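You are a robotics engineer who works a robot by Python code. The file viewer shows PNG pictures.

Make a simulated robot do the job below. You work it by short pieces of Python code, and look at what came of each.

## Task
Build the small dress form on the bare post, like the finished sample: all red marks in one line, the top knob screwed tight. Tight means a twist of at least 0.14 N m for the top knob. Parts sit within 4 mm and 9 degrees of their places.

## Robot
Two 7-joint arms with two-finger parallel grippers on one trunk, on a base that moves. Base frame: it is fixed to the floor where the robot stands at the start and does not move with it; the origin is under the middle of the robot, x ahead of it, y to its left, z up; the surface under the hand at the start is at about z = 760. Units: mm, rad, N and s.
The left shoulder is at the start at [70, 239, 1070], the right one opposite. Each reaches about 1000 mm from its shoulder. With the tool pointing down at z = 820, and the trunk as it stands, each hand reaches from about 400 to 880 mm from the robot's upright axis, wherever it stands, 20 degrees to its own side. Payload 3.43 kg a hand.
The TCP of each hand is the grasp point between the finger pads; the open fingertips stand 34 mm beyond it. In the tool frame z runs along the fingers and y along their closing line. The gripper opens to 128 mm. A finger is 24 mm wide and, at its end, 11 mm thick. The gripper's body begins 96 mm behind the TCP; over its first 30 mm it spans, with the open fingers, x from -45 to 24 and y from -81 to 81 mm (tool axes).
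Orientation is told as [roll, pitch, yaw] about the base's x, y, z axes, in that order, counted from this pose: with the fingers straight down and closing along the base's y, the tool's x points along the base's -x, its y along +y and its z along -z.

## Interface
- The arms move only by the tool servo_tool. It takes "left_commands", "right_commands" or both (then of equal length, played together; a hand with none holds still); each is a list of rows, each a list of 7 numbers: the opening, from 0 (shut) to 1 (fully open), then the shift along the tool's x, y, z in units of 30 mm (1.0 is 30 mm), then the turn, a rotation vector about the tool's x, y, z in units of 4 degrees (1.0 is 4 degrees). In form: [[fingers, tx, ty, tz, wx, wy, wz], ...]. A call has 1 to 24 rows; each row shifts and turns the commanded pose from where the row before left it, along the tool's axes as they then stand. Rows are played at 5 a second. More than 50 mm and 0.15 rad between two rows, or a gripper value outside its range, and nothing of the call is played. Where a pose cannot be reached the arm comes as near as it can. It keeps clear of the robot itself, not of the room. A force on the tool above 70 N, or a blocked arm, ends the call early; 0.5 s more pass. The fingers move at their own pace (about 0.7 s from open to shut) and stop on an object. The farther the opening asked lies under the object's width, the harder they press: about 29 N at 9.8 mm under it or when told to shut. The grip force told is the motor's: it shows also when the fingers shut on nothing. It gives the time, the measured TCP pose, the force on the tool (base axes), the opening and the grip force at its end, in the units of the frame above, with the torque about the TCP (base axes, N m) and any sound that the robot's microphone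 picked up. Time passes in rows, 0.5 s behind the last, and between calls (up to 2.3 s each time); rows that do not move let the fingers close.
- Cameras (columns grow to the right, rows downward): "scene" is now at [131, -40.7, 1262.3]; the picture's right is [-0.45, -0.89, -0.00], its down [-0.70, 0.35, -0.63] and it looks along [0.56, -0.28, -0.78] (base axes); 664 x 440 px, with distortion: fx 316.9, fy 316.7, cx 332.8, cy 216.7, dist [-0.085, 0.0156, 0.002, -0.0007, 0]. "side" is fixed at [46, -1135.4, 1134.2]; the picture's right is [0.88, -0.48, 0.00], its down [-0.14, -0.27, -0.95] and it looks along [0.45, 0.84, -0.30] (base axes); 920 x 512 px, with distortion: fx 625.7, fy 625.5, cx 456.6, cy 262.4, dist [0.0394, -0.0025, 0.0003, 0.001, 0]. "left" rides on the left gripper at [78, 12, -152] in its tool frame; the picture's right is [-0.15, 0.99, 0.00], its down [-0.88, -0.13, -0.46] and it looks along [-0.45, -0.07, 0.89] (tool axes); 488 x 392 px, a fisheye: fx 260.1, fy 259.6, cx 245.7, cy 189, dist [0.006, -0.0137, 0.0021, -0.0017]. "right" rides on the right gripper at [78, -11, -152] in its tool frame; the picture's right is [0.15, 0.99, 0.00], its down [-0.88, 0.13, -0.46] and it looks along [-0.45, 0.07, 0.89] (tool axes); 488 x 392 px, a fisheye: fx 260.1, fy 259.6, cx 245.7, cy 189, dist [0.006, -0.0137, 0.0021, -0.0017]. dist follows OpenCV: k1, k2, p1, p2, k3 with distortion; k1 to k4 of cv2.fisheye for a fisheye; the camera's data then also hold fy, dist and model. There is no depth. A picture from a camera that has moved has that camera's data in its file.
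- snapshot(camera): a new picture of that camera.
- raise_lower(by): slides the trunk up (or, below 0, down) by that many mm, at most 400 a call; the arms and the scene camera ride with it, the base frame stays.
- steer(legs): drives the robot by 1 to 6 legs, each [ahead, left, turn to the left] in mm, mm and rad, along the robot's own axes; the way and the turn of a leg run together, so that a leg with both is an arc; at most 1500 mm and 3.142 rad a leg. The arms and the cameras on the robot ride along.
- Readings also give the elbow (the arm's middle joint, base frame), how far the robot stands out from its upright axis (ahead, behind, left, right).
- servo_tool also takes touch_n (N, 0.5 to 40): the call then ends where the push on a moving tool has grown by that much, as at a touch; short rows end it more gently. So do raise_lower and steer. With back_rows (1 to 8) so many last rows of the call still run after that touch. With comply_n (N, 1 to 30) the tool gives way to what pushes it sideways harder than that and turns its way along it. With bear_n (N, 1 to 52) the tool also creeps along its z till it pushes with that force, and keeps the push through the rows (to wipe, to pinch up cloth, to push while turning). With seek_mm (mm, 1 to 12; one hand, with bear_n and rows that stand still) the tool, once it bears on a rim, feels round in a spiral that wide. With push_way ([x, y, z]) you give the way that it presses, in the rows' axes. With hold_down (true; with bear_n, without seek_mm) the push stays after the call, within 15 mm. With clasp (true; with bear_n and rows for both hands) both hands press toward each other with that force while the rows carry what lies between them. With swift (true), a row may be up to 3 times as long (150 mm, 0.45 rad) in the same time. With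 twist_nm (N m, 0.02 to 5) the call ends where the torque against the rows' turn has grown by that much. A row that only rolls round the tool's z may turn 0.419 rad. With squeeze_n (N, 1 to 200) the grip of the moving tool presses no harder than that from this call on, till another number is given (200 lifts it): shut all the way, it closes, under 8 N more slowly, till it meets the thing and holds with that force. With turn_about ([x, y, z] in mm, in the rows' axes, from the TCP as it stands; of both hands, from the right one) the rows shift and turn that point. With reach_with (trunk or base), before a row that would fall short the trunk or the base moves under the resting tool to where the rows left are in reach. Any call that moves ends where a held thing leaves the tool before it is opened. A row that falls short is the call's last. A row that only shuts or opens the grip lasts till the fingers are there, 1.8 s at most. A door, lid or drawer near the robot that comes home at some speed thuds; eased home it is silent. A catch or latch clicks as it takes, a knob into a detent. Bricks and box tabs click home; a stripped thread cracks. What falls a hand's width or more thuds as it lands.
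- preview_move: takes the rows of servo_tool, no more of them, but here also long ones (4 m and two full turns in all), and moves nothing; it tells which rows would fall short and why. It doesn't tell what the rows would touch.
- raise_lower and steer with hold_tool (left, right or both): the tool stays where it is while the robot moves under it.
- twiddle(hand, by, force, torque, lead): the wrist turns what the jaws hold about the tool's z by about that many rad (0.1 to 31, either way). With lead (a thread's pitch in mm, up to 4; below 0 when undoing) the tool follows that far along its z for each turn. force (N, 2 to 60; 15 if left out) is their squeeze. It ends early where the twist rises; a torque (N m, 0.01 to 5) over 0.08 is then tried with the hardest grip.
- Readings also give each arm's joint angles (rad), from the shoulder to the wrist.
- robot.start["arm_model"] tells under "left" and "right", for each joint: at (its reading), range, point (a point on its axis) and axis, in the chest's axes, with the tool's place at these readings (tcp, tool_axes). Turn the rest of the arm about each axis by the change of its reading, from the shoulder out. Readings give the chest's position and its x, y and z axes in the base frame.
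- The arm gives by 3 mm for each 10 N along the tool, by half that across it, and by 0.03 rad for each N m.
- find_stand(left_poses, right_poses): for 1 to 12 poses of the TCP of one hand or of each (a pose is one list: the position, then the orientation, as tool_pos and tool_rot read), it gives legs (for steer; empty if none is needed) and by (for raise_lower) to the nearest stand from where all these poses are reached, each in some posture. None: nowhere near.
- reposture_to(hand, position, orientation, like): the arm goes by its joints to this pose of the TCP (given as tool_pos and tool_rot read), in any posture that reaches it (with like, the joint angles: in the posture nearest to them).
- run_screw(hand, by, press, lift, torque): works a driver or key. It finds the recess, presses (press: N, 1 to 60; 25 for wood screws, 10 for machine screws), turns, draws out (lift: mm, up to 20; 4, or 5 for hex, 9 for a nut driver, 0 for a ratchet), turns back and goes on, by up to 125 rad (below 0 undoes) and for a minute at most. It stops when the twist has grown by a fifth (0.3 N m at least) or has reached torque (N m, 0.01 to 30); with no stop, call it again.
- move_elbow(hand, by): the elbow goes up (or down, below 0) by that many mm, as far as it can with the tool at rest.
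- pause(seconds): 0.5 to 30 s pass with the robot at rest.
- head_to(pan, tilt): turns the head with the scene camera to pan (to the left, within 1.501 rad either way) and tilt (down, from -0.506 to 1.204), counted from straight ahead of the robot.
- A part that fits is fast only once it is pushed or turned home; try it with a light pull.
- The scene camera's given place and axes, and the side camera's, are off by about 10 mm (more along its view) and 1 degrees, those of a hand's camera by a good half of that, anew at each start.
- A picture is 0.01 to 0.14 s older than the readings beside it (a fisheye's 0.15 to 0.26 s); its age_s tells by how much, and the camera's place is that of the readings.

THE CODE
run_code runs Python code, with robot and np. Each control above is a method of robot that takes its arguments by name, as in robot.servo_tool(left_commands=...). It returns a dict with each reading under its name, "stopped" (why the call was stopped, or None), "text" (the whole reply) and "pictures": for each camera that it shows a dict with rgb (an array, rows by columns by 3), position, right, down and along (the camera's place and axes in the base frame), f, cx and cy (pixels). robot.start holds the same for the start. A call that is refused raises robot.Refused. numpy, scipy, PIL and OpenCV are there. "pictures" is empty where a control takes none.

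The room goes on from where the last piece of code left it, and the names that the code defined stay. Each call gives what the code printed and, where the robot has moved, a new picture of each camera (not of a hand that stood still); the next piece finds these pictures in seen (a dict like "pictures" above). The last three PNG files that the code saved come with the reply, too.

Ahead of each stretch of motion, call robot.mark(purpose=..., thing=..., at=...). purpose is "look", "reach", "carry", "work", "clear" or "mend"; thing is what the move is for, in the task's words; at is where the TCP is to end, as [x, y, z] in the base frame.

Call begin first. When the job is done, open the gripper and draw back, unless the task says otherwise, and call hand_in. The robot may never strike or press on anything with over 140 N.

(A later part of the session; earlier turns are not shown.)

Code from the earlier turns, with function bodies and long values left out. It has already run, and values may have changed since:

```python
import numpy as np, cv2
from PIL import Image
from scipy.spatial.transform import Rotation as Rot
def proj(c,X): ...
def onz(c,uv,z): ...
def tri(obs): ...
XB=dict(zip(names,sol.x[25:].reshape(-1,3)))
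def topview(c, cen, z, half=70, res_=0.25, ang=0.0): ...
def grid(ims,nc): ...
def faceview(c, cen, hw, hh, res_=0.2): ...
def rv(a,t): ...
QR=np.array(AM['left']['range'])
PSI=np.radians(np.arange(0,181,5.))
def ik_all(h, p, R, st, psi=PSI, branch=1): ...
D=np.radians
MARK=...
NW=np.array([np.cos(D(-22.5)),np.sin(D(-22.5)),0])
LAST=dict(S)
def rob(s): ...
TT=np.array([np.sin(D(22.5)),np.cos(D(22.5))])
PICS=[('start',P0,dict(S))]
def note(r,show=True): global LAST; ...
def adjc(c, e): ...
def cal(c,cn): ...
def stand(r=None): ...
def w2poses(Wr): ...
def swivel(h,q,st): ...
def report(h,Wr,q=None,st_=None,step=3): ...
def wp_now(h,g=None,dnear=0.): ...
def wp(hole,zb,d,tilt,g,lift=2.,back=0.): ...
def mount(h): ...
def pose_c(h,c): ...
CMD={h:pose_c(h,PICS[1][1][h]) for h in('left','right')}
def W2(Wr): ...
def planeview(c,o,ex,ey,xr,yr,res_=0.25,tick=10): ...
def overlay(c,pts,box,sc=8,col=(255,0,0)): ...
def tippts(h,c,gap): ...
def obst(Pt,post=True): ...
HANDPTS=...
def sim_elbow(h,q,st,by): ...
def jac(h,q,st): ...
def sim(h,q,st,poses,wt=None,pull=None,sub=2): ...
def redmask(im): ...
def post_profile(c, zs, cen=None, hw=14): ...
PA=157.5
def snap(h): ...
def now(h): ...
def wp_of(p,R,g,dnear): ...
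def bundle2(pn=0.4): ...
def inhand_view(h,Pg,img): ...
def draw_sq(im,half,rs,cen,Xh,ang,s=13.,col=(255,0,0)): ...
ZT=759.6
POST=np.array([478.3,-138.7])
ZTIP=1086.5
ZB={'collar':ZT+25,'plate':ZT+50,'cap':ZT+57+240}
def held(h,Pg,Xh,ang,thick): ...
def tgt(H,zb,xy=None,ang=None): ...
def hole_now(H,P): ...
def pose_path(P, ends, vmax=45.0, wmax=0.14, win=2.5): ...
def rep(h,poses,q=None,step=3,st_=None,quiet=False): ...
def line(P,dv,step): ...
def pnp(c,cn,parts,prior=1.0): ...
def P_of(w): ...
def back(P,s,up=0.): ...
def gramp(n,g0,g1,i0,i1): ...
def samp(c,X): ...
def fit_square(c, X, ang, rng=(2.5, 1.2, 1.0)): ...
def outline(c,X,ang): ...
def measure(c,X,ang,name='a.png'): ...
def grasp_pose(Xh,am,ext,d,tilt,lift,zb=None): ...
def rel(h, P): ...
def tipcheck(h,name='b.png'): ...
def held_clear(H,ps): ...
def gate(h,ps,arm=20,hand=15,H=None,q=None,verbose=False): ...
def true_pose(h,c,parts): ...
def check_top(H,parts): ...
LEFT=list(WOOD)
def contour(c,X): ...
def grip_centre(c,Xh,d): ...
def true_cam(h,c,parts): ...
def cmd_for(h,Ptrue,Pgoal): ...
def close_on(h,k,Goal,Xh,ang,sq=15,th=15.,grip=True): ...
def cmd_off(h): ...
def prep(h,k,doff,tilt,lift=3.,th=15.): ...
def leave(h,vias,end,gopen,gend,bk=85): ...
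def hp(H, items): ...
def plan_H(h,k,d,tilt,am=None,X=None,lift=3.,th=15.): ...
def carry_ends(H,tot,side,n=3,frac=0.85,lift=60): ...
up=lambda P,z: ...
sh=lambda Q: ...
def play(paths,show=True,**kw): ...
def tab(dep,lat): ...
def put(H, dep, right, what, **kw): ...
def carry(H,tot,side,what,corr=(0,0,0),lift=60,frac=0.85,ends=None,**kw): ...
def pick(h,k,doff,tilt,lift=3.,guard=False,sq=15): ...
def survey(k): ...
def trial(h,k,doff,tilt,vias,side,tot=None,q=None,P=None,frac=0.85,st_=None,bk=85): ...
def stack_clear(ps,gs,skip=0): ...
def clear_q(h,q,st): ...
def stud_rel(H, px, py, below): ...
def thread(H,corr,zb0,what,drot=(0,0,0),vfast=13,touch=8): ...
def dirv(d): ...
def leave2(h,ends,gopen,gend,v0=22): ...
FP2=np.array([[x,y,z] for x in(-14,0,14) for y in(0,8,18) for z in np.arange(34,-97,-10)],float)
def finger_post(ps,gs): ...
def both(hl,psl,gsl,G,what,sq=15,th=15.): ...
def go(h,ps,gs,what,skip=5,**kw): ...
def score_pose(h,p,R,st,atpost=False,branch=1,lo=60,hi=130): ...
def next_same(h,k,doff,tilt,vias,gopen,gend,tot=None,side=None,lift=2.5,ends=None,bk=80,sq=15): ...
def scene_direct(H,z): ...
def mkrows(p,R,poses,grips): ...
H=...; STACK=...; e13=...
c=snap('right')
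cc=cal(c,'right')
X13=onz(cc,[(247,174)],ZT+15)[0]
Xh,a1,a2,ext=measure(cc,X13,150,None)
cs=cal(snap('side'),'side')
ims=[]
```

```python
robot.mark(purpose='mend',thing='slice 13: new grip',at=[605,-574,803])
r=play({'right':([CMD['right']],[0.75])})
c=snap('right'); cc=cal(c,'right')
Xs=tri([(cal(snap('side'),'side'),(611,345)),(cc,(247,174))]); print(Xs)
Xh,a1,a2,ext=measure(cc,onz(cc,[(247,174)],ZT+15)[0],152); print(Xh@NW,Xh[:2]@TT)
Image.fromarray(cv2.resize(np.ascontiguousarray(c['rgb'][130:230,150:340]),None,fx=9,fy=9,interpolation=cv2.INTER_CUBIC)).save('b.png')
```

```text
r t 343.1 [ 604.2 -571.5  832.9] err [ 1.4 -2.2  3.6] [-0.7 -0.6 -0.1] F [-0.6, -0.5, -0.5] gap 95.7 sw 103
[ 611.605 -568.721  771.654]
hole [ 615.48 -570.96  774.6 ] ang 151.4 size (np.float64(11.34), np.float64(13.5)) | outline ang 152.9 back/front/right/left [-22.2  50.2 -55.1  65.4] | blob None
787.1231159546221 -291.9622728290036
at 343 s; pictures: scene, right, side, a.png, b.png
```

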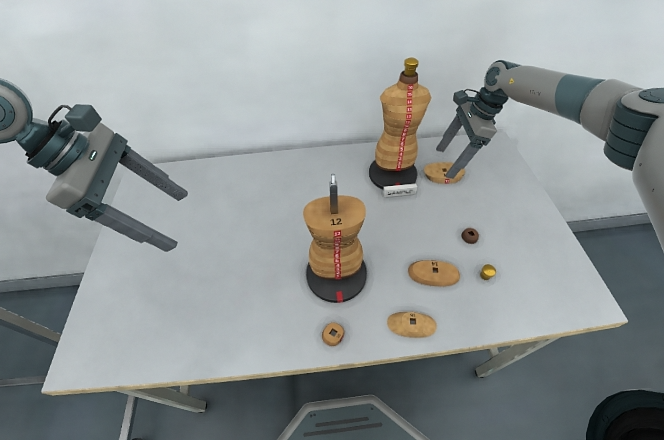

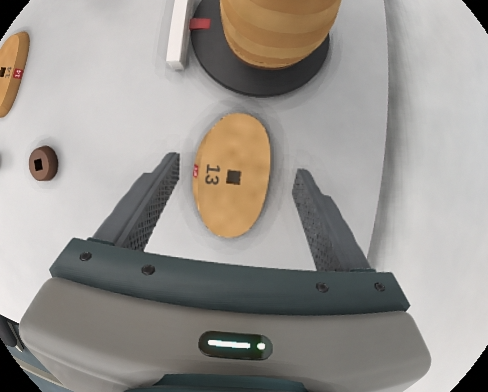

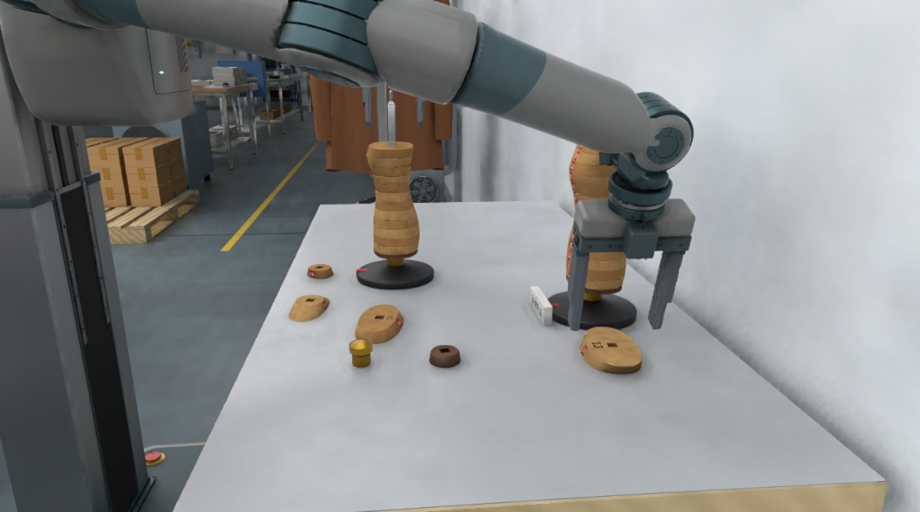

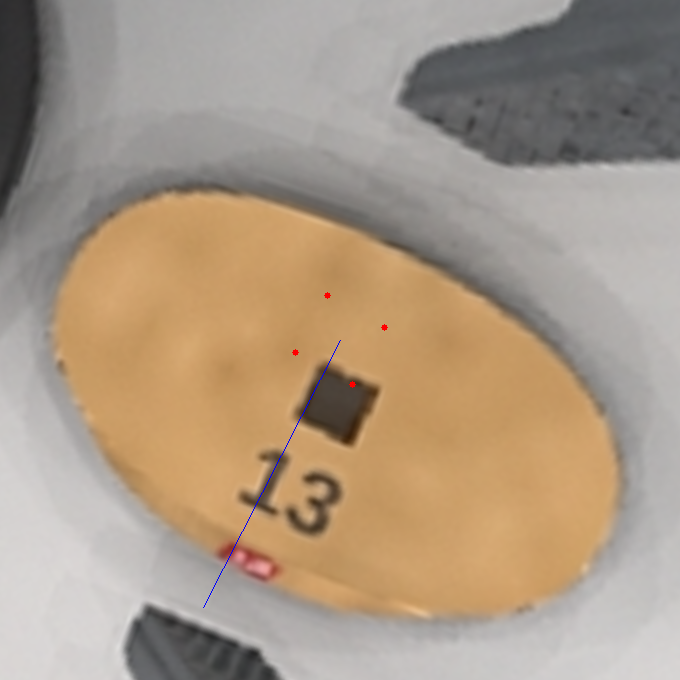

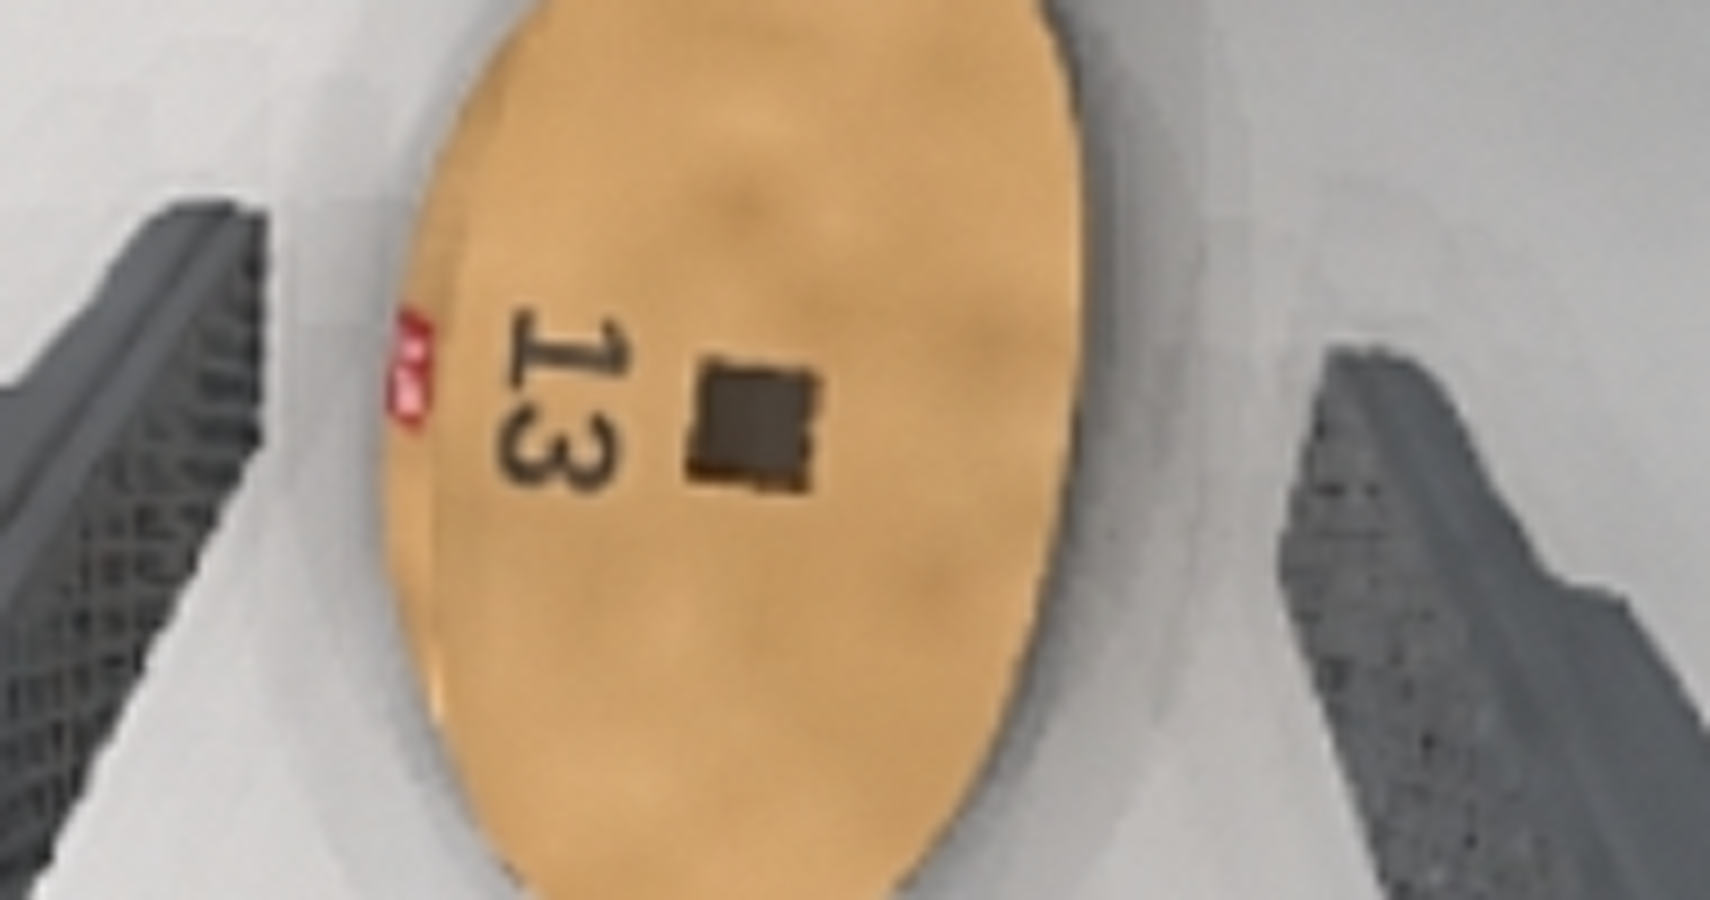

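```python
Xh,a1,a2,ext=measure(cc,onz(cc,[(233.3,177)],ZT+15)[0],153,None); XB['13']=Xh.copy(); MARK['13']=a2
def rolled(cen,am,doff,tilt,beta,w,hlow):
    # hand leaned about the slice's long axis so that the finger at the mark's side stands higher
    G=P_of(wp(cen,ZT,am+doff,tilt,1,lift=hlow+w/2*np.tan(D(abs(beta))))); f=np.array([*dirv(am),0])
    M=np.array([*cen,ZT+hlow+w/2*np.tan(D(abs(beta)))]); Rr=rv(np.cross(f,[0,0,1.]),D(beta))
    return (M+Rr@(G[0]-M),Rr@G[1])
def lowest(P,gap): return min((P[0]+P[1]@np.array([x,s*(gap/2+e),34]))[2] for x in(-12,12) for s in(-1,1) for e in(0,7))
def feel_grip(h,k,Goal,gap,Xh,ang,sq,backoff,Ptrue=None):
    Ptrue=Ptrue or pose_c(h,snap(h)); Pg=cmd_for(h,Ptrue,Goal); dz=lowest(Goal,gap)-ZT; print('open tip over table',round(dz,1))
    Pl=(Pg[0]-[0,0,dz+3.5],Pg[1]); ps=pose_path(CMD[h],[up(Pg,16),up(Pg,3),Pl],vmax=[14,5,2],wmax=0.07,win=1.5)
    if not gate(h,ps,hand=8,arm=15): return None
    r=play({h:(ps,gramp(len(ps),LAST[h+'_finger_gap']/128,gap/128,0,3))},touch_n=3); print('touch at',round(CMD[h][0][2]-Pg[0][2]+dz,1),'from the expected table')
    if not r['stopped']: return None
    P=up(CMD[h],backoff); r=play({h:([P,P],[gap/128,0.])},squeeze_n=sq)
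    G=up(Goal,-dz+backoff); c=snap(h); X2,a1,a2,ext=measure(inhand_view(h,G,c['rgb']),[Xh[0],Xh[1],ZT+15],ang,'b.png')
    H=held(h,G,X2,a2,15.); H['a1']=a1; H['rad']=float(np.abs(ext).max()); H['img']=c['rgb']; H['seat']=ZB[k]+0.5; return H
Goal=rolled(Xh[:2],a2,-90,17,7.5,69.5,2.5)
robot.mark(purpose='mend',thing='slice 13: new grip',at=Goal[0].round().tolist())
H=feel_grip('right','13',Goal,85,Xh,a2,10,1.0,pose_c('right',c))
```

```text
hole [ 602.48 -570.41  774.6 ] ang 153.7 size (np.float64(12.68), np.float64(12.79)) | outline ang 152.9 back/front/right/left [-34.1  38.4 -60.6  59.9] | blob (array([ 602.6 , -570.41]), np.float64(-25.8))
open tip over table 0.6
rows 10 clear arm/hand [95. 39.] at [9 9] held [99 99] e 0.021 margins [1.6  0.76 0.81 0.17 1.72 0.56 1.3 ] sw 104 | right hand would fall short: row 6 (row 6: the arm is stretched; short by 4.0 mm and 0.0 rad; the last pose is in reach with the trunk moved by -50.0 mm; with reach_with the robot looks for a place from which the rows are in reach) | NOT OK
0 [ 603. -570.  827.] [ 1.37  0.6  -1.76  0.73 -1.14  1.22 -1.47] e0.000 sw103 [95. 39.]
3 [ 606. -571.  810.] [ 1.31  0.36 -1.73  0.2  -1.08  1.45 -1.7 ] e0.011 sw103 [96. 40.]
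6 [ 606. -571.  800.] [ 1.29  0.36 -1.73  0.2  -1.08  1.43 -1.7 ] e0.018 sw103 [96. 39.]
9 [ 606. -571.  795.] [ 1.29  0.36 -1.73  0.2  -1.08  1.42 -1.71] e0.021 sw104 [95. 39.]
rows 10 min clear arm/hand [95. 39.] max e 0.021 limit margin [1.6  0.76 0.81 0.17 1.72 0.56 1.3 ] end sw 104
at 343 s; pictures: scene, side
```

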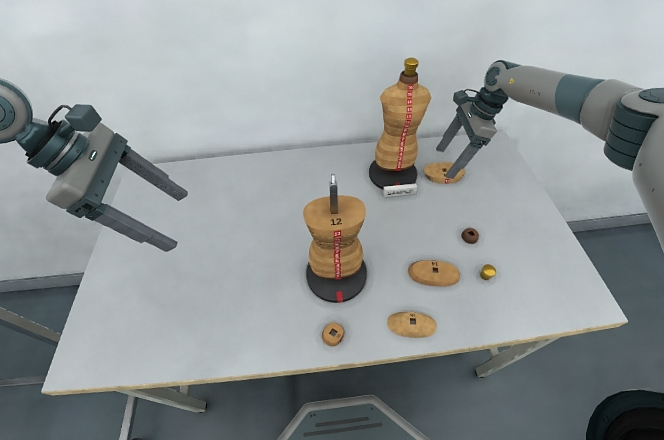

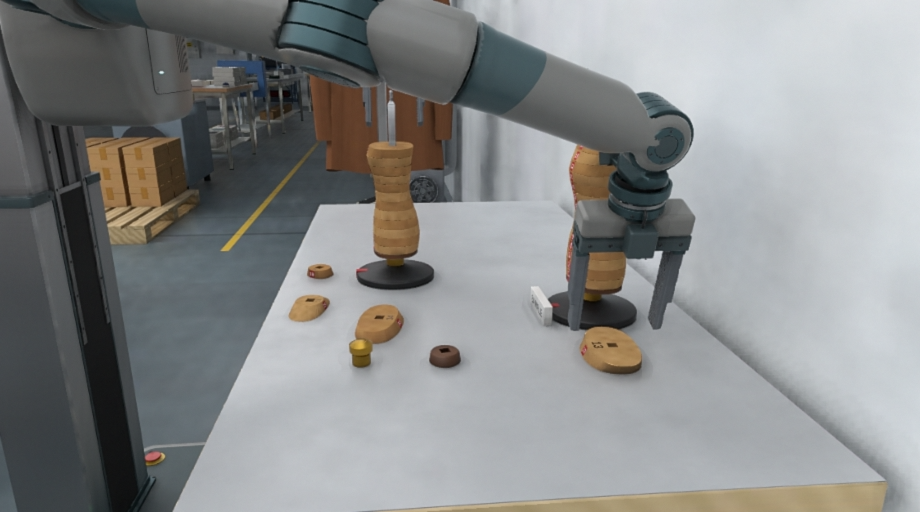

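```python
def best_sw(h,P,st_,atpost):
    s=rob(score_pose(h,P[0],P[1],st_,atpost)); i=s.argmax(); o=ik_all(h,P[0],P[1],st_)
    if o is None: return (-9,0,0)
    m=np.minimum(o[0][i]-QR[:,0],QR[:,1]-o[0][i]); return round(float(s[i]),2),int(round(np.degrees(PSI[i]))),'j%d'%(m.argmin()+1)
s0=stand()
for z in(1240,1180,1130):
    s_=s0[:3]+(z,); print('trunk',z)
    for k,beta,w,opts in(('13',7.5,69.5,[('right',-90,17),('right',-90,10)]),('14',8.5,60,[(h,do,tl) for h in('right','left') for do in(-90,90) for tl in(-15,0,15,27)]),('15',0,53,[(h,do,tl) for h in('right','left') for do in(-90,90) for tl in(-15,0,15,27)])):
        out=[]
        for h,do,tl in opts:
            G=rolled(XB[k][:2],MARK[k],do,tl,beta,w,2.5); Hh=held(h,G,np.array([*XB[k][:2],ZT+15]),MARK[k],15.)
            a=best_sw(h,G,s_,False); b=best_sw(h,tgt(Hh,ZTIP+8),s_,True); out.append((min(a[0],b[0]),h[0],do,tl,a,b))
        for o in sorted(out,reverse=True)[:4]: print('  ',k,o[1:])
```

```text
trunk 1240
   13 ('r', -90, 10, (0.08, 70, 'j4'), (0.56, 105, 'j4'))
   13 ('r', -90, 17, (-9, 0, 0), (0.52, 95, 'j4'))
   14 ('r', -90, 27, (0.19, 110, 'j7'), (0.47, 80, 'j4'))
   14 ('r', -90, 15, (0.16, 115, 'j7'), (0.55, 100, 'j4'))
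   14 ('r', -90, -15, (0.13, 70, 'j7'), (0.33, 120, 'j6'))
   14 ('r', 90, -15, (0.32, 105, 'j4'), (0.08, 120, 'j7'))
   15 ('r', -90, 27, (0.26, 105, 'j4'), (0.36, 75, 'j4'))
   15 ('r', -90, 15, (0.2, 95, 'j4'), (0.43, 90, 'j4'))
   15 ('l', 90, -15, (0.17, 105, 'j7'), (0.35, 120, 'j2'))
   15 ('l', 90, 0, (0.11, 95, 'j7'), (0.55, 115, 'j4'))
trunk 1180
   13 ('r', -90, 10, (0.29, 70, 'j6'), (0.56, 110, 'j4'))
   13 ('r', -90, 17, (0.25, 70, 'j6'), (0.58, 105, 'j4'))
   14 ('r', -90, 27, (0.22, 115, 'j7'), (0.53, 90, 'j4'))
   14 ('r', -90, 15, (0.17, 115, 'j4'), (0.58, 105, 'j4'))
   14 ('r', 90, -15, (0.23, 100, 'j4'), (0.12, 120, 'j7'))
   14 ('r', -90, -15, (0.07, 70, 'j4'), (0.25, 120, 'j6'))
   15 ('r', -90, 27, (0.22, 110, 'j4'), (0.42, 80, 'j4'))
   15 ('l', 90, -15, (0.16, 100, 'j7'), (0.27, 120, 'j6'))
   15 ('r', -90, 15, (0.1, 95, 'j4'), (0.49, 100, 'j4'))
   15 ('l', 90, 0, (0.08, 85, 'j7'), (0.54, 120, 'j2'))
trunk 1130
   13 ('r', -90, 17, (0.37, 85, 'j6'), (0.59, 110, 'j4'))
   13 ('r', -90, 10, (0.29, 75, 'j6'), (0.55, 115, 'j6'))
   14 ('r', -90, 27, (0.24, 115, 'j4'), (0.6, 95, 'j4'))
   14 ('r', -90, 15, (0.17, 115, 'j4'), (0.58, 110, 'j4'))
   14 ('r', 90, -15, (0.18, 100, 'j4'), (0.15, 120, 'j7'))
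   14 ('r', 90, 0, (0.12, 80, 'j4'), (0.07, 120, 'j7'))
   15 ('r', -90, 27, (0.16, 105, 'j4'), (0.49, 85, 'j4'))
   15 ('l', 90, -15, (0.16, 95, 'j7'), (0.19, 120, 'j6'))
   15 ('l', 90, 0, (0.09, 80, 'j7'), (0.47, 120, 'j6'))
   15 ('r', 90, -15, (0.04, 90, 'j4'), (0.06, 120, 'j7'))
at 343 s; pictures: none, as the robot has not moved
```

```python
robot.mark(purpose='mend',thing='slice 13: new grip',at=Goal[0].round().tolist())
r=note(robot.raise_lower(by=-55,hold_tool='right'),False); print(r['stopped'],r['chest position'],r['right_tool_pos'],r['left_tool_pos'],r['right_joint angles'])
CMD['left']=(CMD['left'][0]+[0,0,-55],CMD['left'][1])
c=snap('right'); cc=cal(c,'right'); Pn=pose_c('right',c); print((Pn[0]-CMD['right'][0]).round(1),np.degrees(Rot.from_matrix(Pn[1]@CMD['right'][1].T).as_rotvec()).round(2))
Xh,a1,a2,ext=measure(cc,XB['13'],153,None)
Goal=rolled(Xh[:2],a2,-90,17,7.5,69.5,2.5)
H=feel_grip('right','13',Goal,85,Xh,a2,10,1.0,Pn)
```

```text
None [53.2, 64.4, 1183.6] [604.9, -570.0, 833.6] [596.6, 118.4, 982.3] [1.484, 0.682, -1.785, 0.927, -1.176, 1.22, -1.349]
[-0.1 -1.5  4.7] [-0.76 -0.57 -0.11]
hole [ 602.22 -570.51  774.6 ] ang 154.1 size (np.float64(12.8), np.float64(12.74)) | outline ang 152.9 back/front/right/left [-34.2  38.6 -60.7  60.1] | blob (array([ 602.3 , -570.53]), np.float64(-26.1))
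open tip over table 0.6
rows 10 clear arm/hand [95. 39.] at [0 0] held [99 99] e 0.000 margins [1.51 0.83 0.79 0.32 1.72 0.55 1.39] sw 104 | every row is in reach | OK
r t 347.4 [ 607.6 -575.3  801.5] err [ 1.8 -2.9  4.5] [-0.8 -0.6  0.1] F [-0.7, 1.0, 0.8] gap 84.9 sw 103
NOTE stopped in row 10 (right hand): the force on the tool changed by as much as {}
touch at -0.1 from the expected table
r t 349.9 [ 607.4 -574.6  802.7] err [ 1.6 -2.2  4.7] [-0.5 -0.5  0.1] F [0.9, -0.5, 2.0] gap 68.0 sw 103
hole [ 602.92 -569.56  774.6 ] ang 153.9 size (np.float64(13.13), np.float64(13.17)) | outline ang 152.7 back/front/right/left [-34.9  36.3 -60.6  60.5] | blob (array([ 602.92, -569.63]), np.float64(-26.8))
at 350 s; pictures: scene, right, left, side, b.png
```

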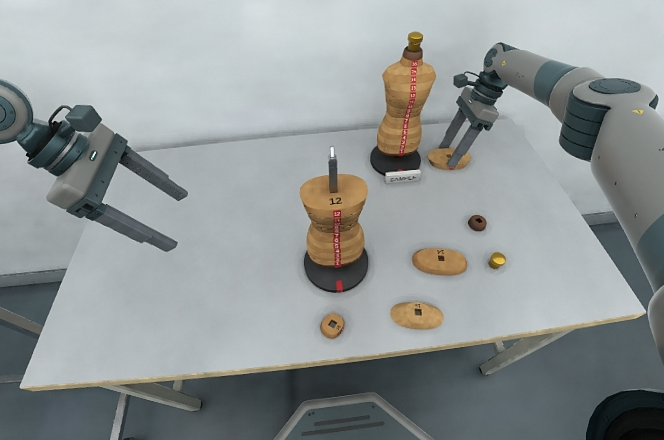

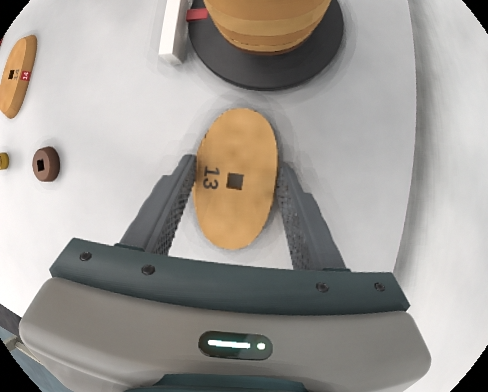

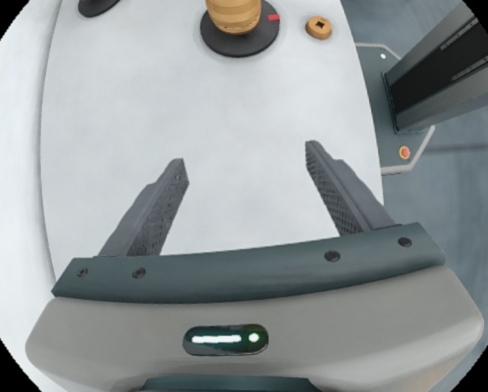

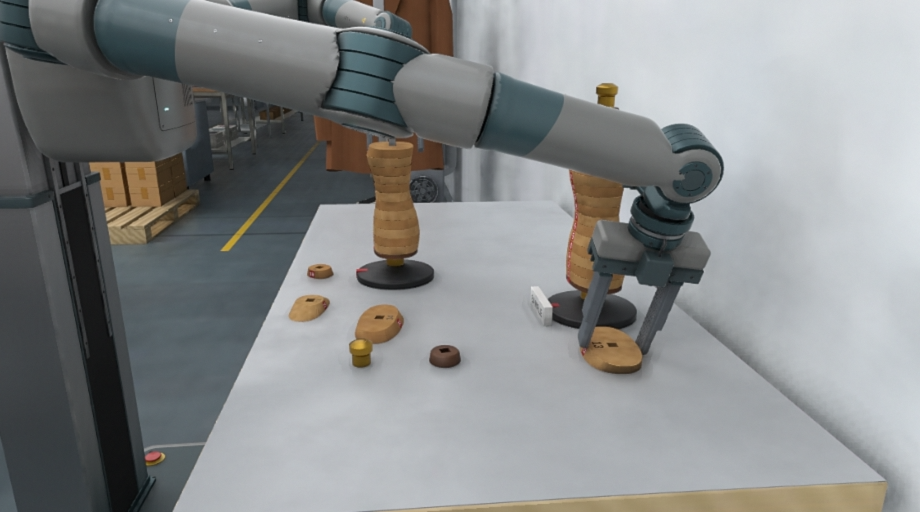

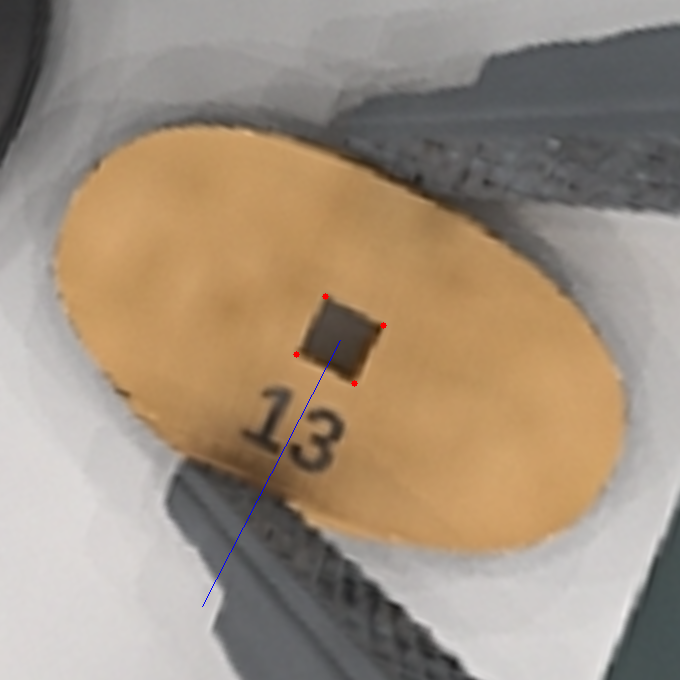

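```python
ps=line(CMD['right'],[0,0,4.5],1.5); ps+=[ps[-1]]*3
r=play({'right':(ps,[0]*len(ps))}); print(r['right_gripper_force'],r['right_ft_torque'])
c=snap('right'); X2,a1,a2,ext=measure(inhand_view('right',H['Pg'],c['rgb']),H['Xh'],H['ang'],None); print(X2-H['Xh'])
cs=cal(snap('side'),'side'); Image.fromarray(faceview(cs,(*H['Xh'][:2],772),75,40,0.12)).save('a.png')
```

```text
r t 351.1 [ 608. -574.  806.] err [ 2.2 -1.6  3.5] [-0.5 -0.4 -0. ] F [-0.6, -0.3, 0.4] gap 68.1 sw 103
8.2 [-0.01, -0.05, -0.01]
hole [ 602.92 -569.57  774.6 ] ang 153.6 size (np.float64(13.09), np.float64(13.16)) | outline ang 152.6 back/front/right/left [-34.8  36.  -60.6  60.4] | blob (array([ 602.91, -569.64]), np.float64(-26.6))
[-0.001 -0.018  0.   ]
at 351 s; pictures: scene, right, side, a.png
```

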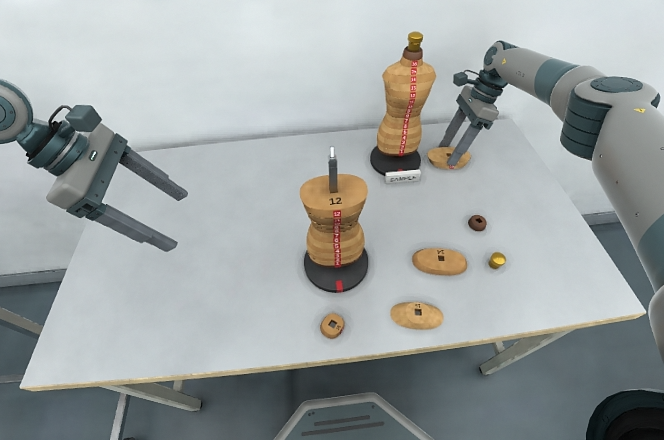

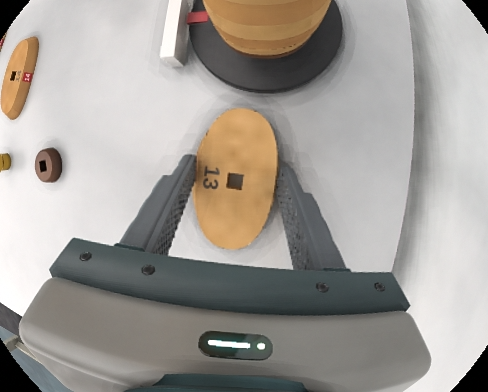

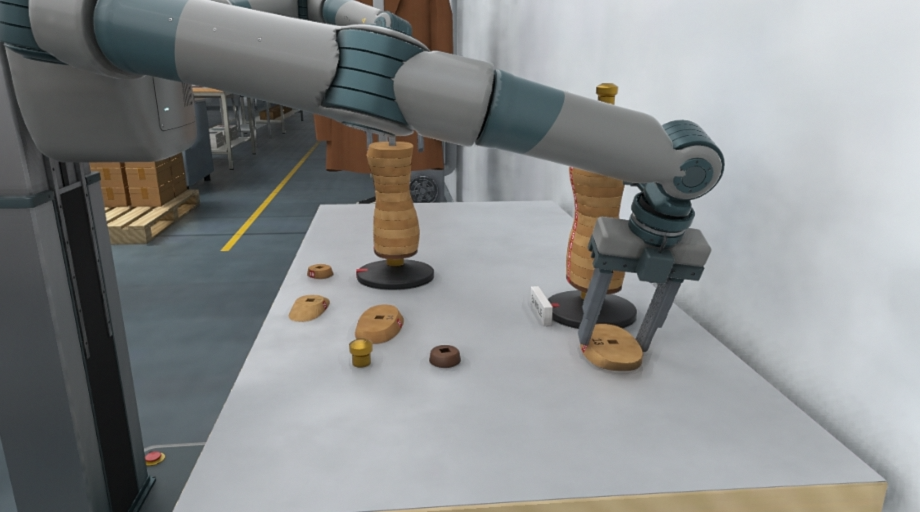

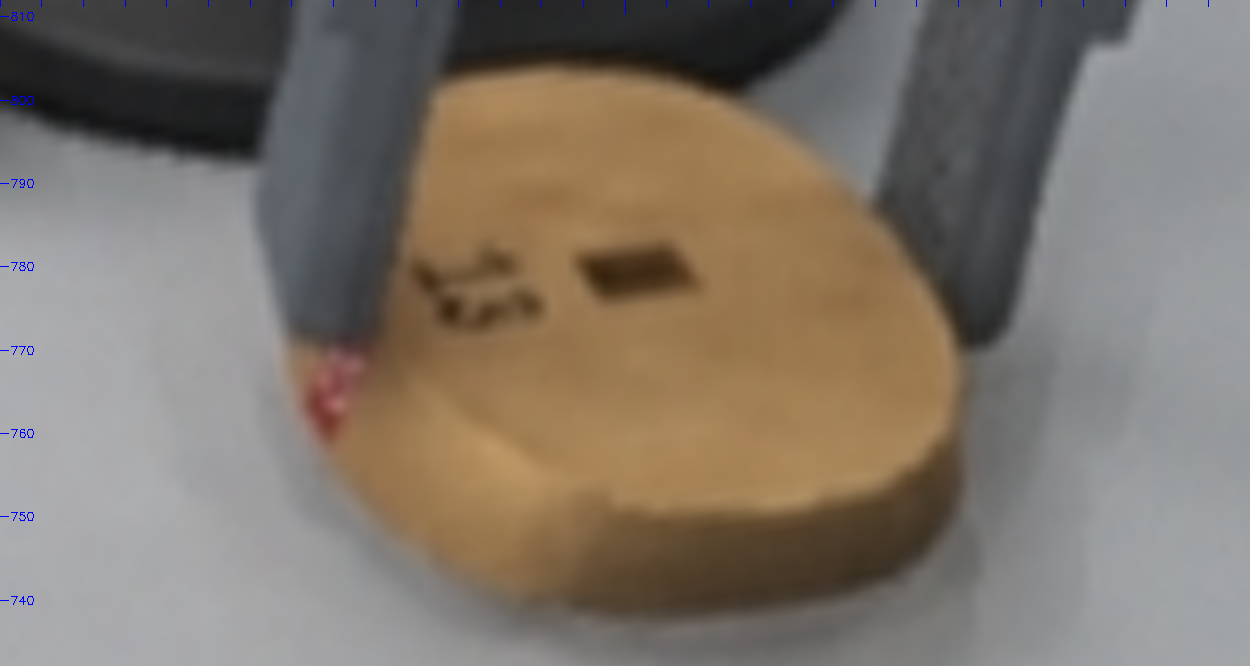

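```python
LEFT.remove('13'); H['Pg0']=H['Pg']
def carry(H,tot,side,what,corr=(0,0,0),lift=60,frac=0.85,ends=None,lifted=0.,vm=45,**kw):
    h=H['h']; P=CMD[h]; dp=P[0]-H['Pg'][0]-[0,0,lifted]
    ends=ends or carry_ends(H,tot,side,frac=frac,lift=lift); n=len(ends)
    ends=[(e[0]+dp*(1-min(1,i/(n-2)))+np.array(corr)*min(1,i/(n-2)),e[1]) for i,e in enumerate(ends)]
    ps=pose_path(P,ends,vmax=[vm*0.6]+[vm]*(n-2)+[14])
    ok=gate(h,ps,H=H,**kw)
    if ok: ok=gate(h,line(ps[-1],[0,0,H['seat']-ZTIP-8],30),q=sim(h,LAST[h+'_joint angles'],stand(),ps)[-1,:7],hand=8)
    if ok:
        robot.mark(purpose='carry',thing=what,at=ps[-1][0].round().tolist())
        r=play({h:(ps,[0]*len(ps))})
        if r['stopped'] is None:
            P=check_top(H,LEFT); H['hb']=hole_now(H,P)[0]; o=H['hb'][:2]-POST
            print('pnp depth %.2f right %.2f'%(o@NW[:2],-o@TT)); return P
P=carry(H,None,None,'slice 13',ends=e13(H,PA-H['ang']),lifted=4.5,vm=38)
```

```text
rows 22 clear arm/hand [97. 41.] at [2 2] held [ 8. 25.] e 0.000 margins [0.94 0.87 0.77 0.4  1.7  0.54 1.44] sw 101 | every row is in reach | OK
rows 4 clear arm/hand [82. 53.] at [3 3] held [99 99] e 0.000 margins [0.98 0.92 0.81 0.49 1.71 0.75 2.83] sw 103 | every row | OK
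r t 356.8 [ 481.4 -140.8 1134.6] err [-0.1  2.1 -3. ] [-0.6 -0.6 -0.3] F [-0.6, 0.5, -0.6] gap 68.1 sw 101
n 2 hole bottom [ 477.27 -135.77 1089.76] off [-1.03  2.93] ang 157.3 tilt [-0.61  0.6 ] raw off [0.87 1.53]
pnp depth -2.08 right -2.31
at 357 s; pictures: scene, right, side, a.png
```

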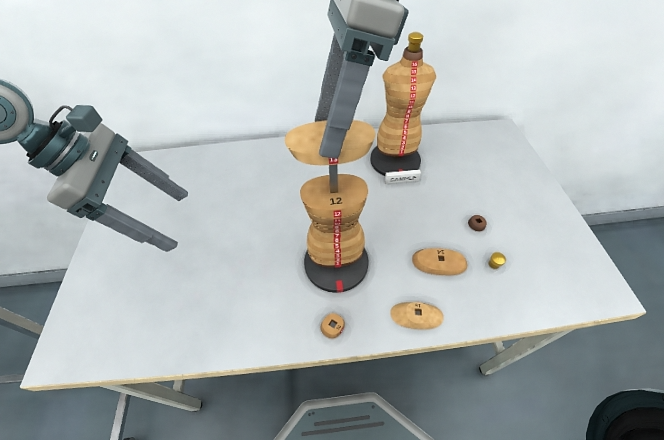

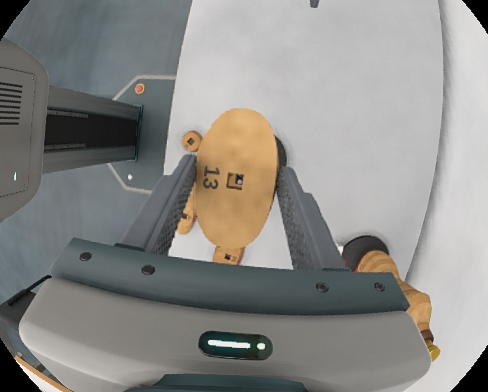

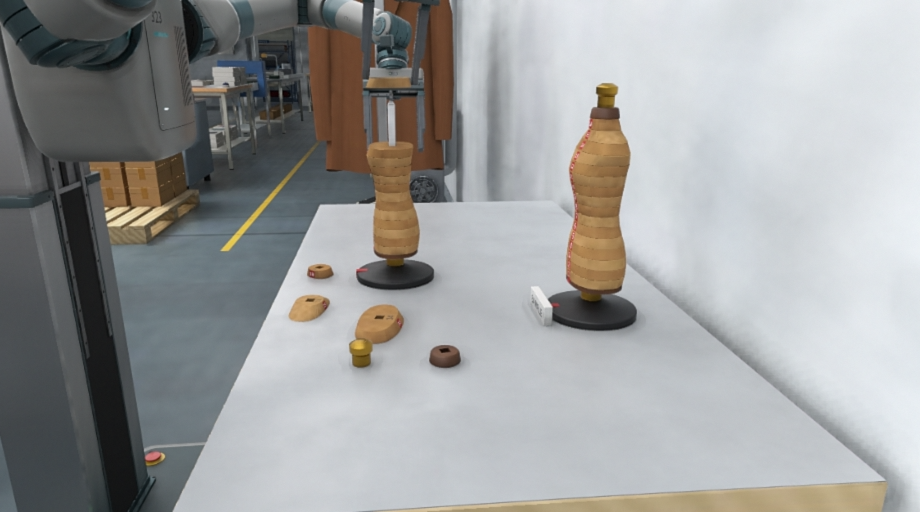

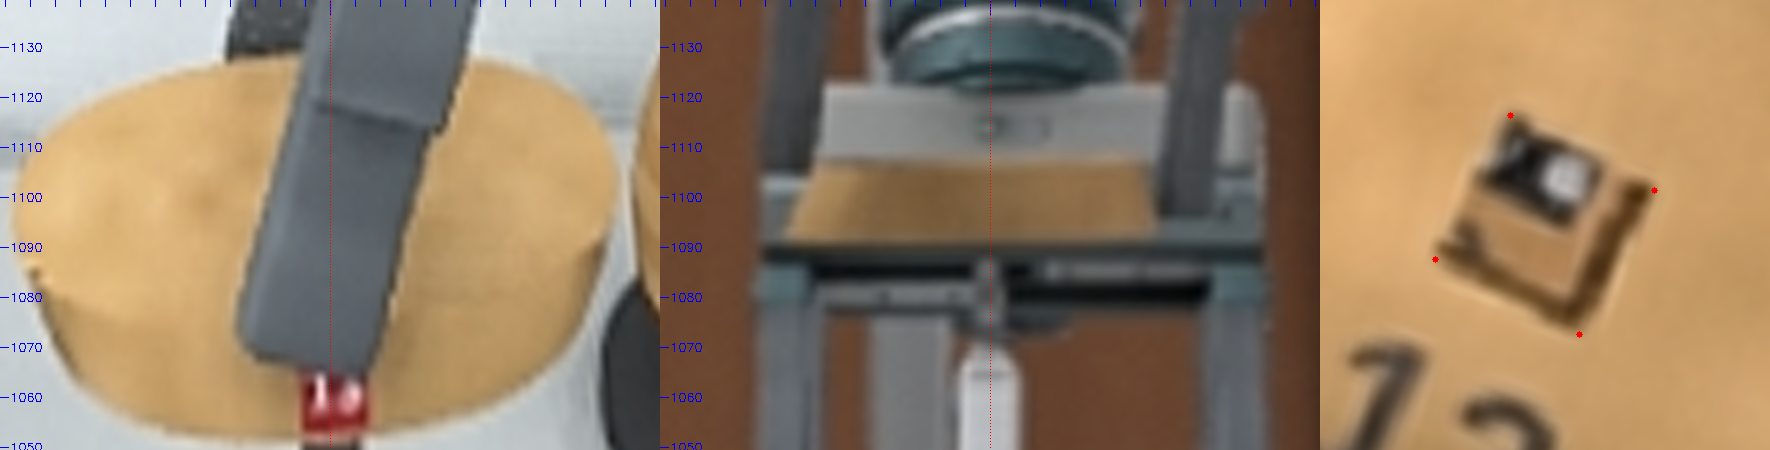

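```python
s1=stud_rel(H,1565,180,20.5); print(s1); H['hb'][2]=1092
CMD['right']=(CMD['right'][0],Rot.from_rotvec(D([-0.3,-0.4,0])).as_matrix()@CMD['right'][1])
def stack_clear(ps,gs,skip=0):
    out=[]; f=dirv(PA)
    for P,g in list(zip(ps,gs))[skip:]:
        F=np.vstack([FP2+[0,g*64,0],FP2*[1,-1,1]-[0,g*64,0]]); an=np.linspace(0,2*np.pi,12,endpoint=False)
        Wc=np.array([[45*np.cos(a),45*np.sin(a),z] for a in an for z in(-180,-236)])
        X=P[0]+np.vstack([F,HANDPTS[:-8],Wc])@P[1].T; v=X[:,:2]-POST; rr=np.hypot((v@f)/46,(v@TT)/62)
        out.append(np.hypot(np.maximum(np.linalg.norm(v,axis=1)*(1-1/np.maximum(rr,1e-6)),0),np.maximum(X[:,2]-STACK,0)).min())
    return round(min(out)),skip+int(np.argmin(out))
if put(H,(s1[0]-0.6)/2,s1[1],'slice 13',drot=(0.35,0.35,0)):
    STACK=ZB['14']; P=CMD['right']
    G14=rolled(XB['14'][:2],MARK['14'],-90,27,8.5,61,2.5)
    e=[back(P,45),P_of(wp(tab(520,-75),1025,45,20,1)),P_of(wp(tab(570,-165),940,-30,25,1)),P_of(wp(tab(510,-185),860,-95,27,1)),up(G14,45)]
    psR,gsR=leave2('right',e,0.68,0.68,v0=25)
    go('right',psR,gsR,'slice 14, after letting go of slice 13',verbose=True)
```

```text
(-2.12, -2.84)
r t 359.7 [ 481.6 -144.1 1088.4] err [-0.3  2.  -1.7] [-0.6 -0.1 -0.4] F [0.9, 0.6, 0.0] gap 68.0 sw 102
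r t 362.3 [ 484.  -146.3 1047.6] err [ 2.2 -0.1 -2.1] [-0.3 -0.4 -0.3] F [5.7, -1.6, 1.9] gap 55.3 sw 103
r t 363.5 [ 484.8 -146.  1045. ] err [ 2.7  0.3 -2.1] [-0.4 -0.8 -0.6] F [4.6, -2.3, 0.1] gap 47.6 sw 103
NOTE stopped in row 3 (right hand): the force on the tool changed by as much as  {}
seat: underside 1002.2, expected 997.1 n 0 xy [ 3.6 -4.4]
at 364 s; pictures: scene, right, side
```

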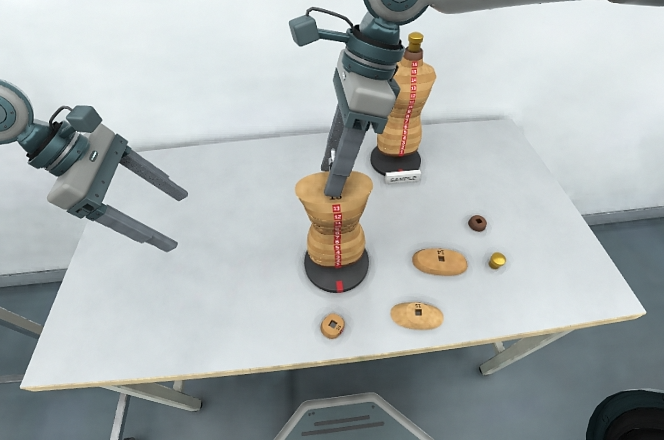

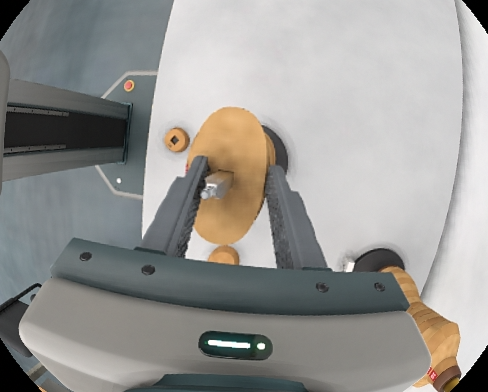

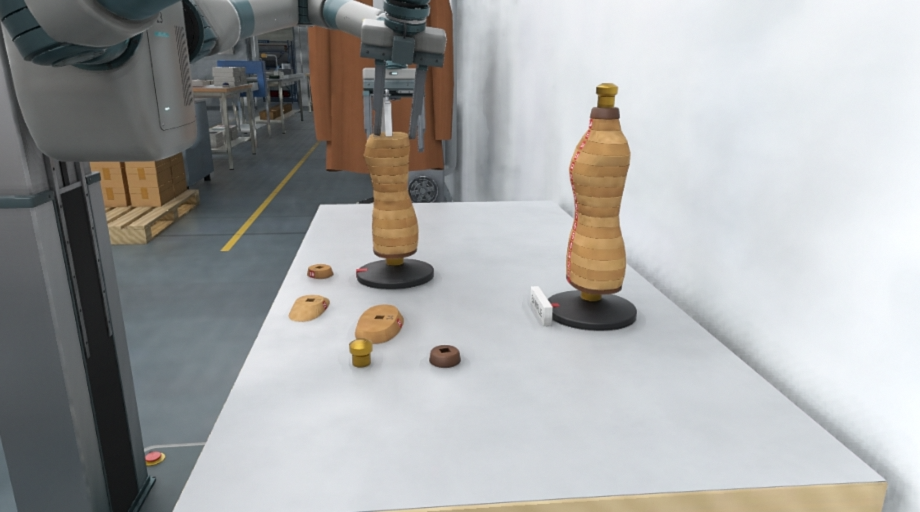

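```python
import inspect
from PIL import Image
cs={n:snap(n) for n in ['scene','side','right']}
def crop(c,X,w,h,s):
    uv=proj(c,np.array([X]))[0]; x0=int(uv[0]-w/2); y0=int(uv[1]-h/2)
    im=Image.fromarray(c['rgb']).crop((x0,y0,x0+w,y0+h)).resize((w*s,h*s),Image.BICUBIC); return np.array(im)
a=crop(cal(cs['side'],'side'),[*POST,930],120,220,4); b=crop(cal(cs['scene'],'scene'),[*POST,950],170,220,4)
Image.fromarray(np.hstack([a,b])).save('a.png'); Image.fromarray(cs['right']['rgb']).resize((976,784),Image.BICUBIC).save('b.png')
```

```text
at 366 s; pictures: a.png, b.png
```

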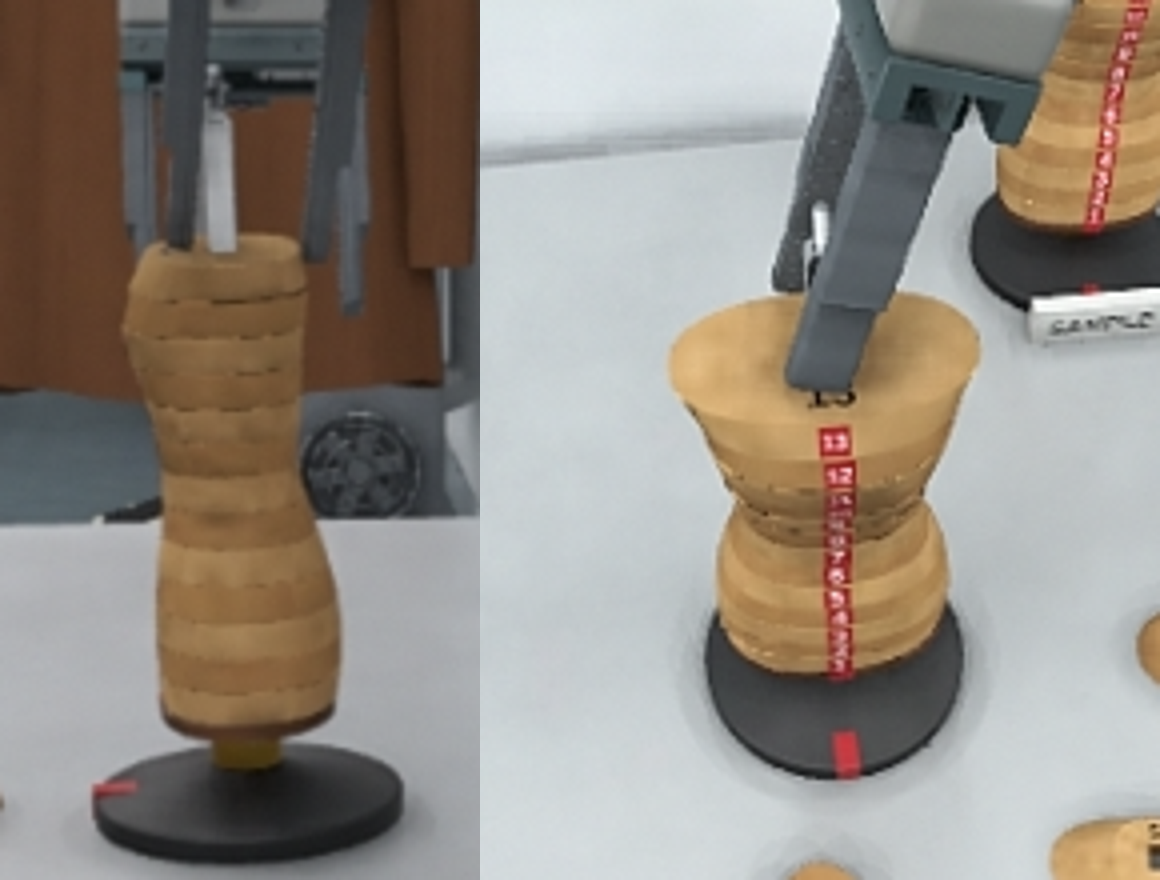

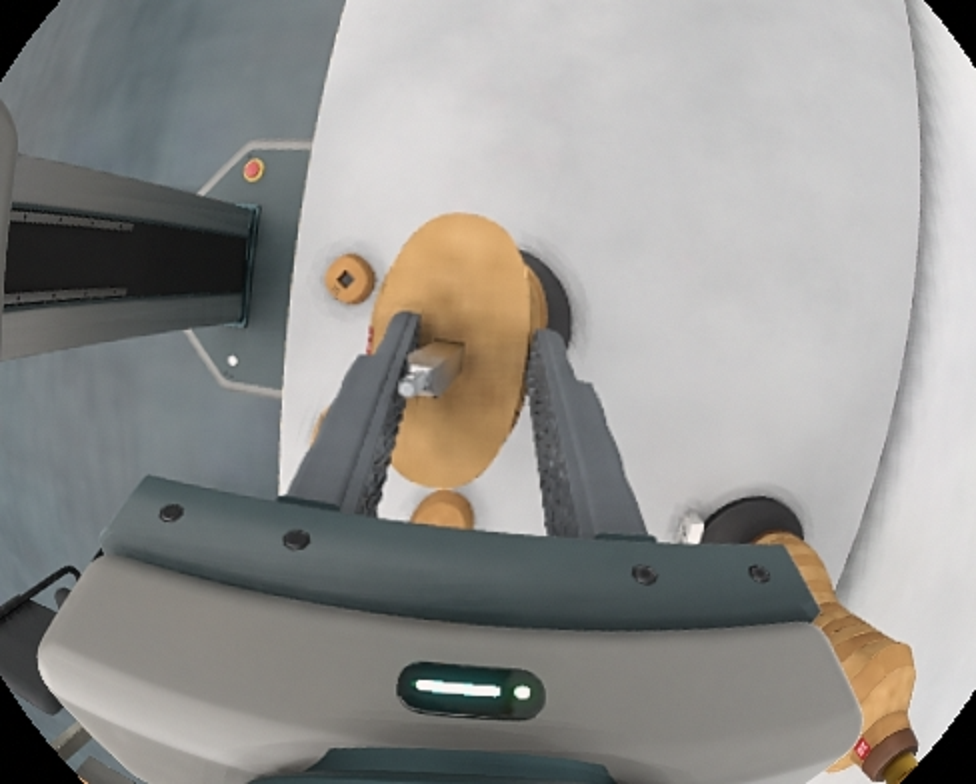

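```python
robot.mark(purpose='mend',thing='slice 13',at=CMD['right'][0].round().tolist())
gs=np.array([48,52,56,60,64,70,78,86])/128
r=robot.servo_tool(right_commands=[[g,0,0,0,0,0,0] for g in gs]); note(r)
cs={n:snap(n) for n in ['scene','side','right']}
a=crop(cal(cs['side'],'side'),[*POST,930],120,220,4); b=crop(cal(cs['scene'],'scene'),[*POST,950],170,220,4)
Image.fromarray(np.hstack([a,b])).save('a.png')
for cn in ['side','scene']:
    print(cn,post_profile(cal(cs[cn],cn),[1022,1030,1040,1050,1058]))
```

```text
{'stopped': None, 'time_s': 368.2, 'left_tool_pos': [596.2, 118.9, 981.9], 'left_tool_rot': [0.002, 0.471, 1.179], 'left_ft_force': [-0.5, -0.2, -0.8], 'left_mean force': [-0.17, 0.28, 0.05], 'left_ft_torque': [0.0, 0.01, -0.03], 'left_finger_gap': 96.4, 'left_gripper_force': 0.1, 'left_joint angles': [2.075, 1.126, -2.18, 2.149, -1.15, 0.965, -0.754], 'left_elbow': [528.0, 528.4, 1268.7], 'right_tool_pos': [484.5, -146.4, 1045.8], 'right_tool_rot': [-0.11, 0.292, -1.993], 'right_ft_force': [0.0, 0.1, 0.3], 'right_mean force': [1.64, -0.76, -0.11], 'right_ft_torque': [0.0, 0.01, -0.02], 'right_finger_gap': 86.4, 'right_gripper_force': 0.0, 'right_joint angles': [1.911, 0.524, -1.749, 2.033, -1.168, 1.159, -0.129], 'right_elbow': [287.8, -495.3, 1309.0], "right joints allow a turn about the tool's z of": [3.84, -2.967], 'robot x, y, heading': [50.4, 64.3, -0.396], 'chest position': [53.0, 64.4, 1185.2], 'head pan, tilt': [-0.101, 0.92]}
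side (array([[-0.682, 12.133],
       [-0.56 , 12.127],
       [-0.743, 11.282],
       [-0.553, 11.271],
       [-0.607, 11.748]]), array([ 0.92 , -0.391,  0.   ]))
scene (array([[-0.466, 10.04 ],
       [ 0.572, 12.248],
       [-1.311,  9.105],
       [-0.271, 11.103],
       [ 1.052,  9.775]]), array([-0.463, -0.887,  0.   ]))
at 368 s; pictures: scene, right, side, a.png
```

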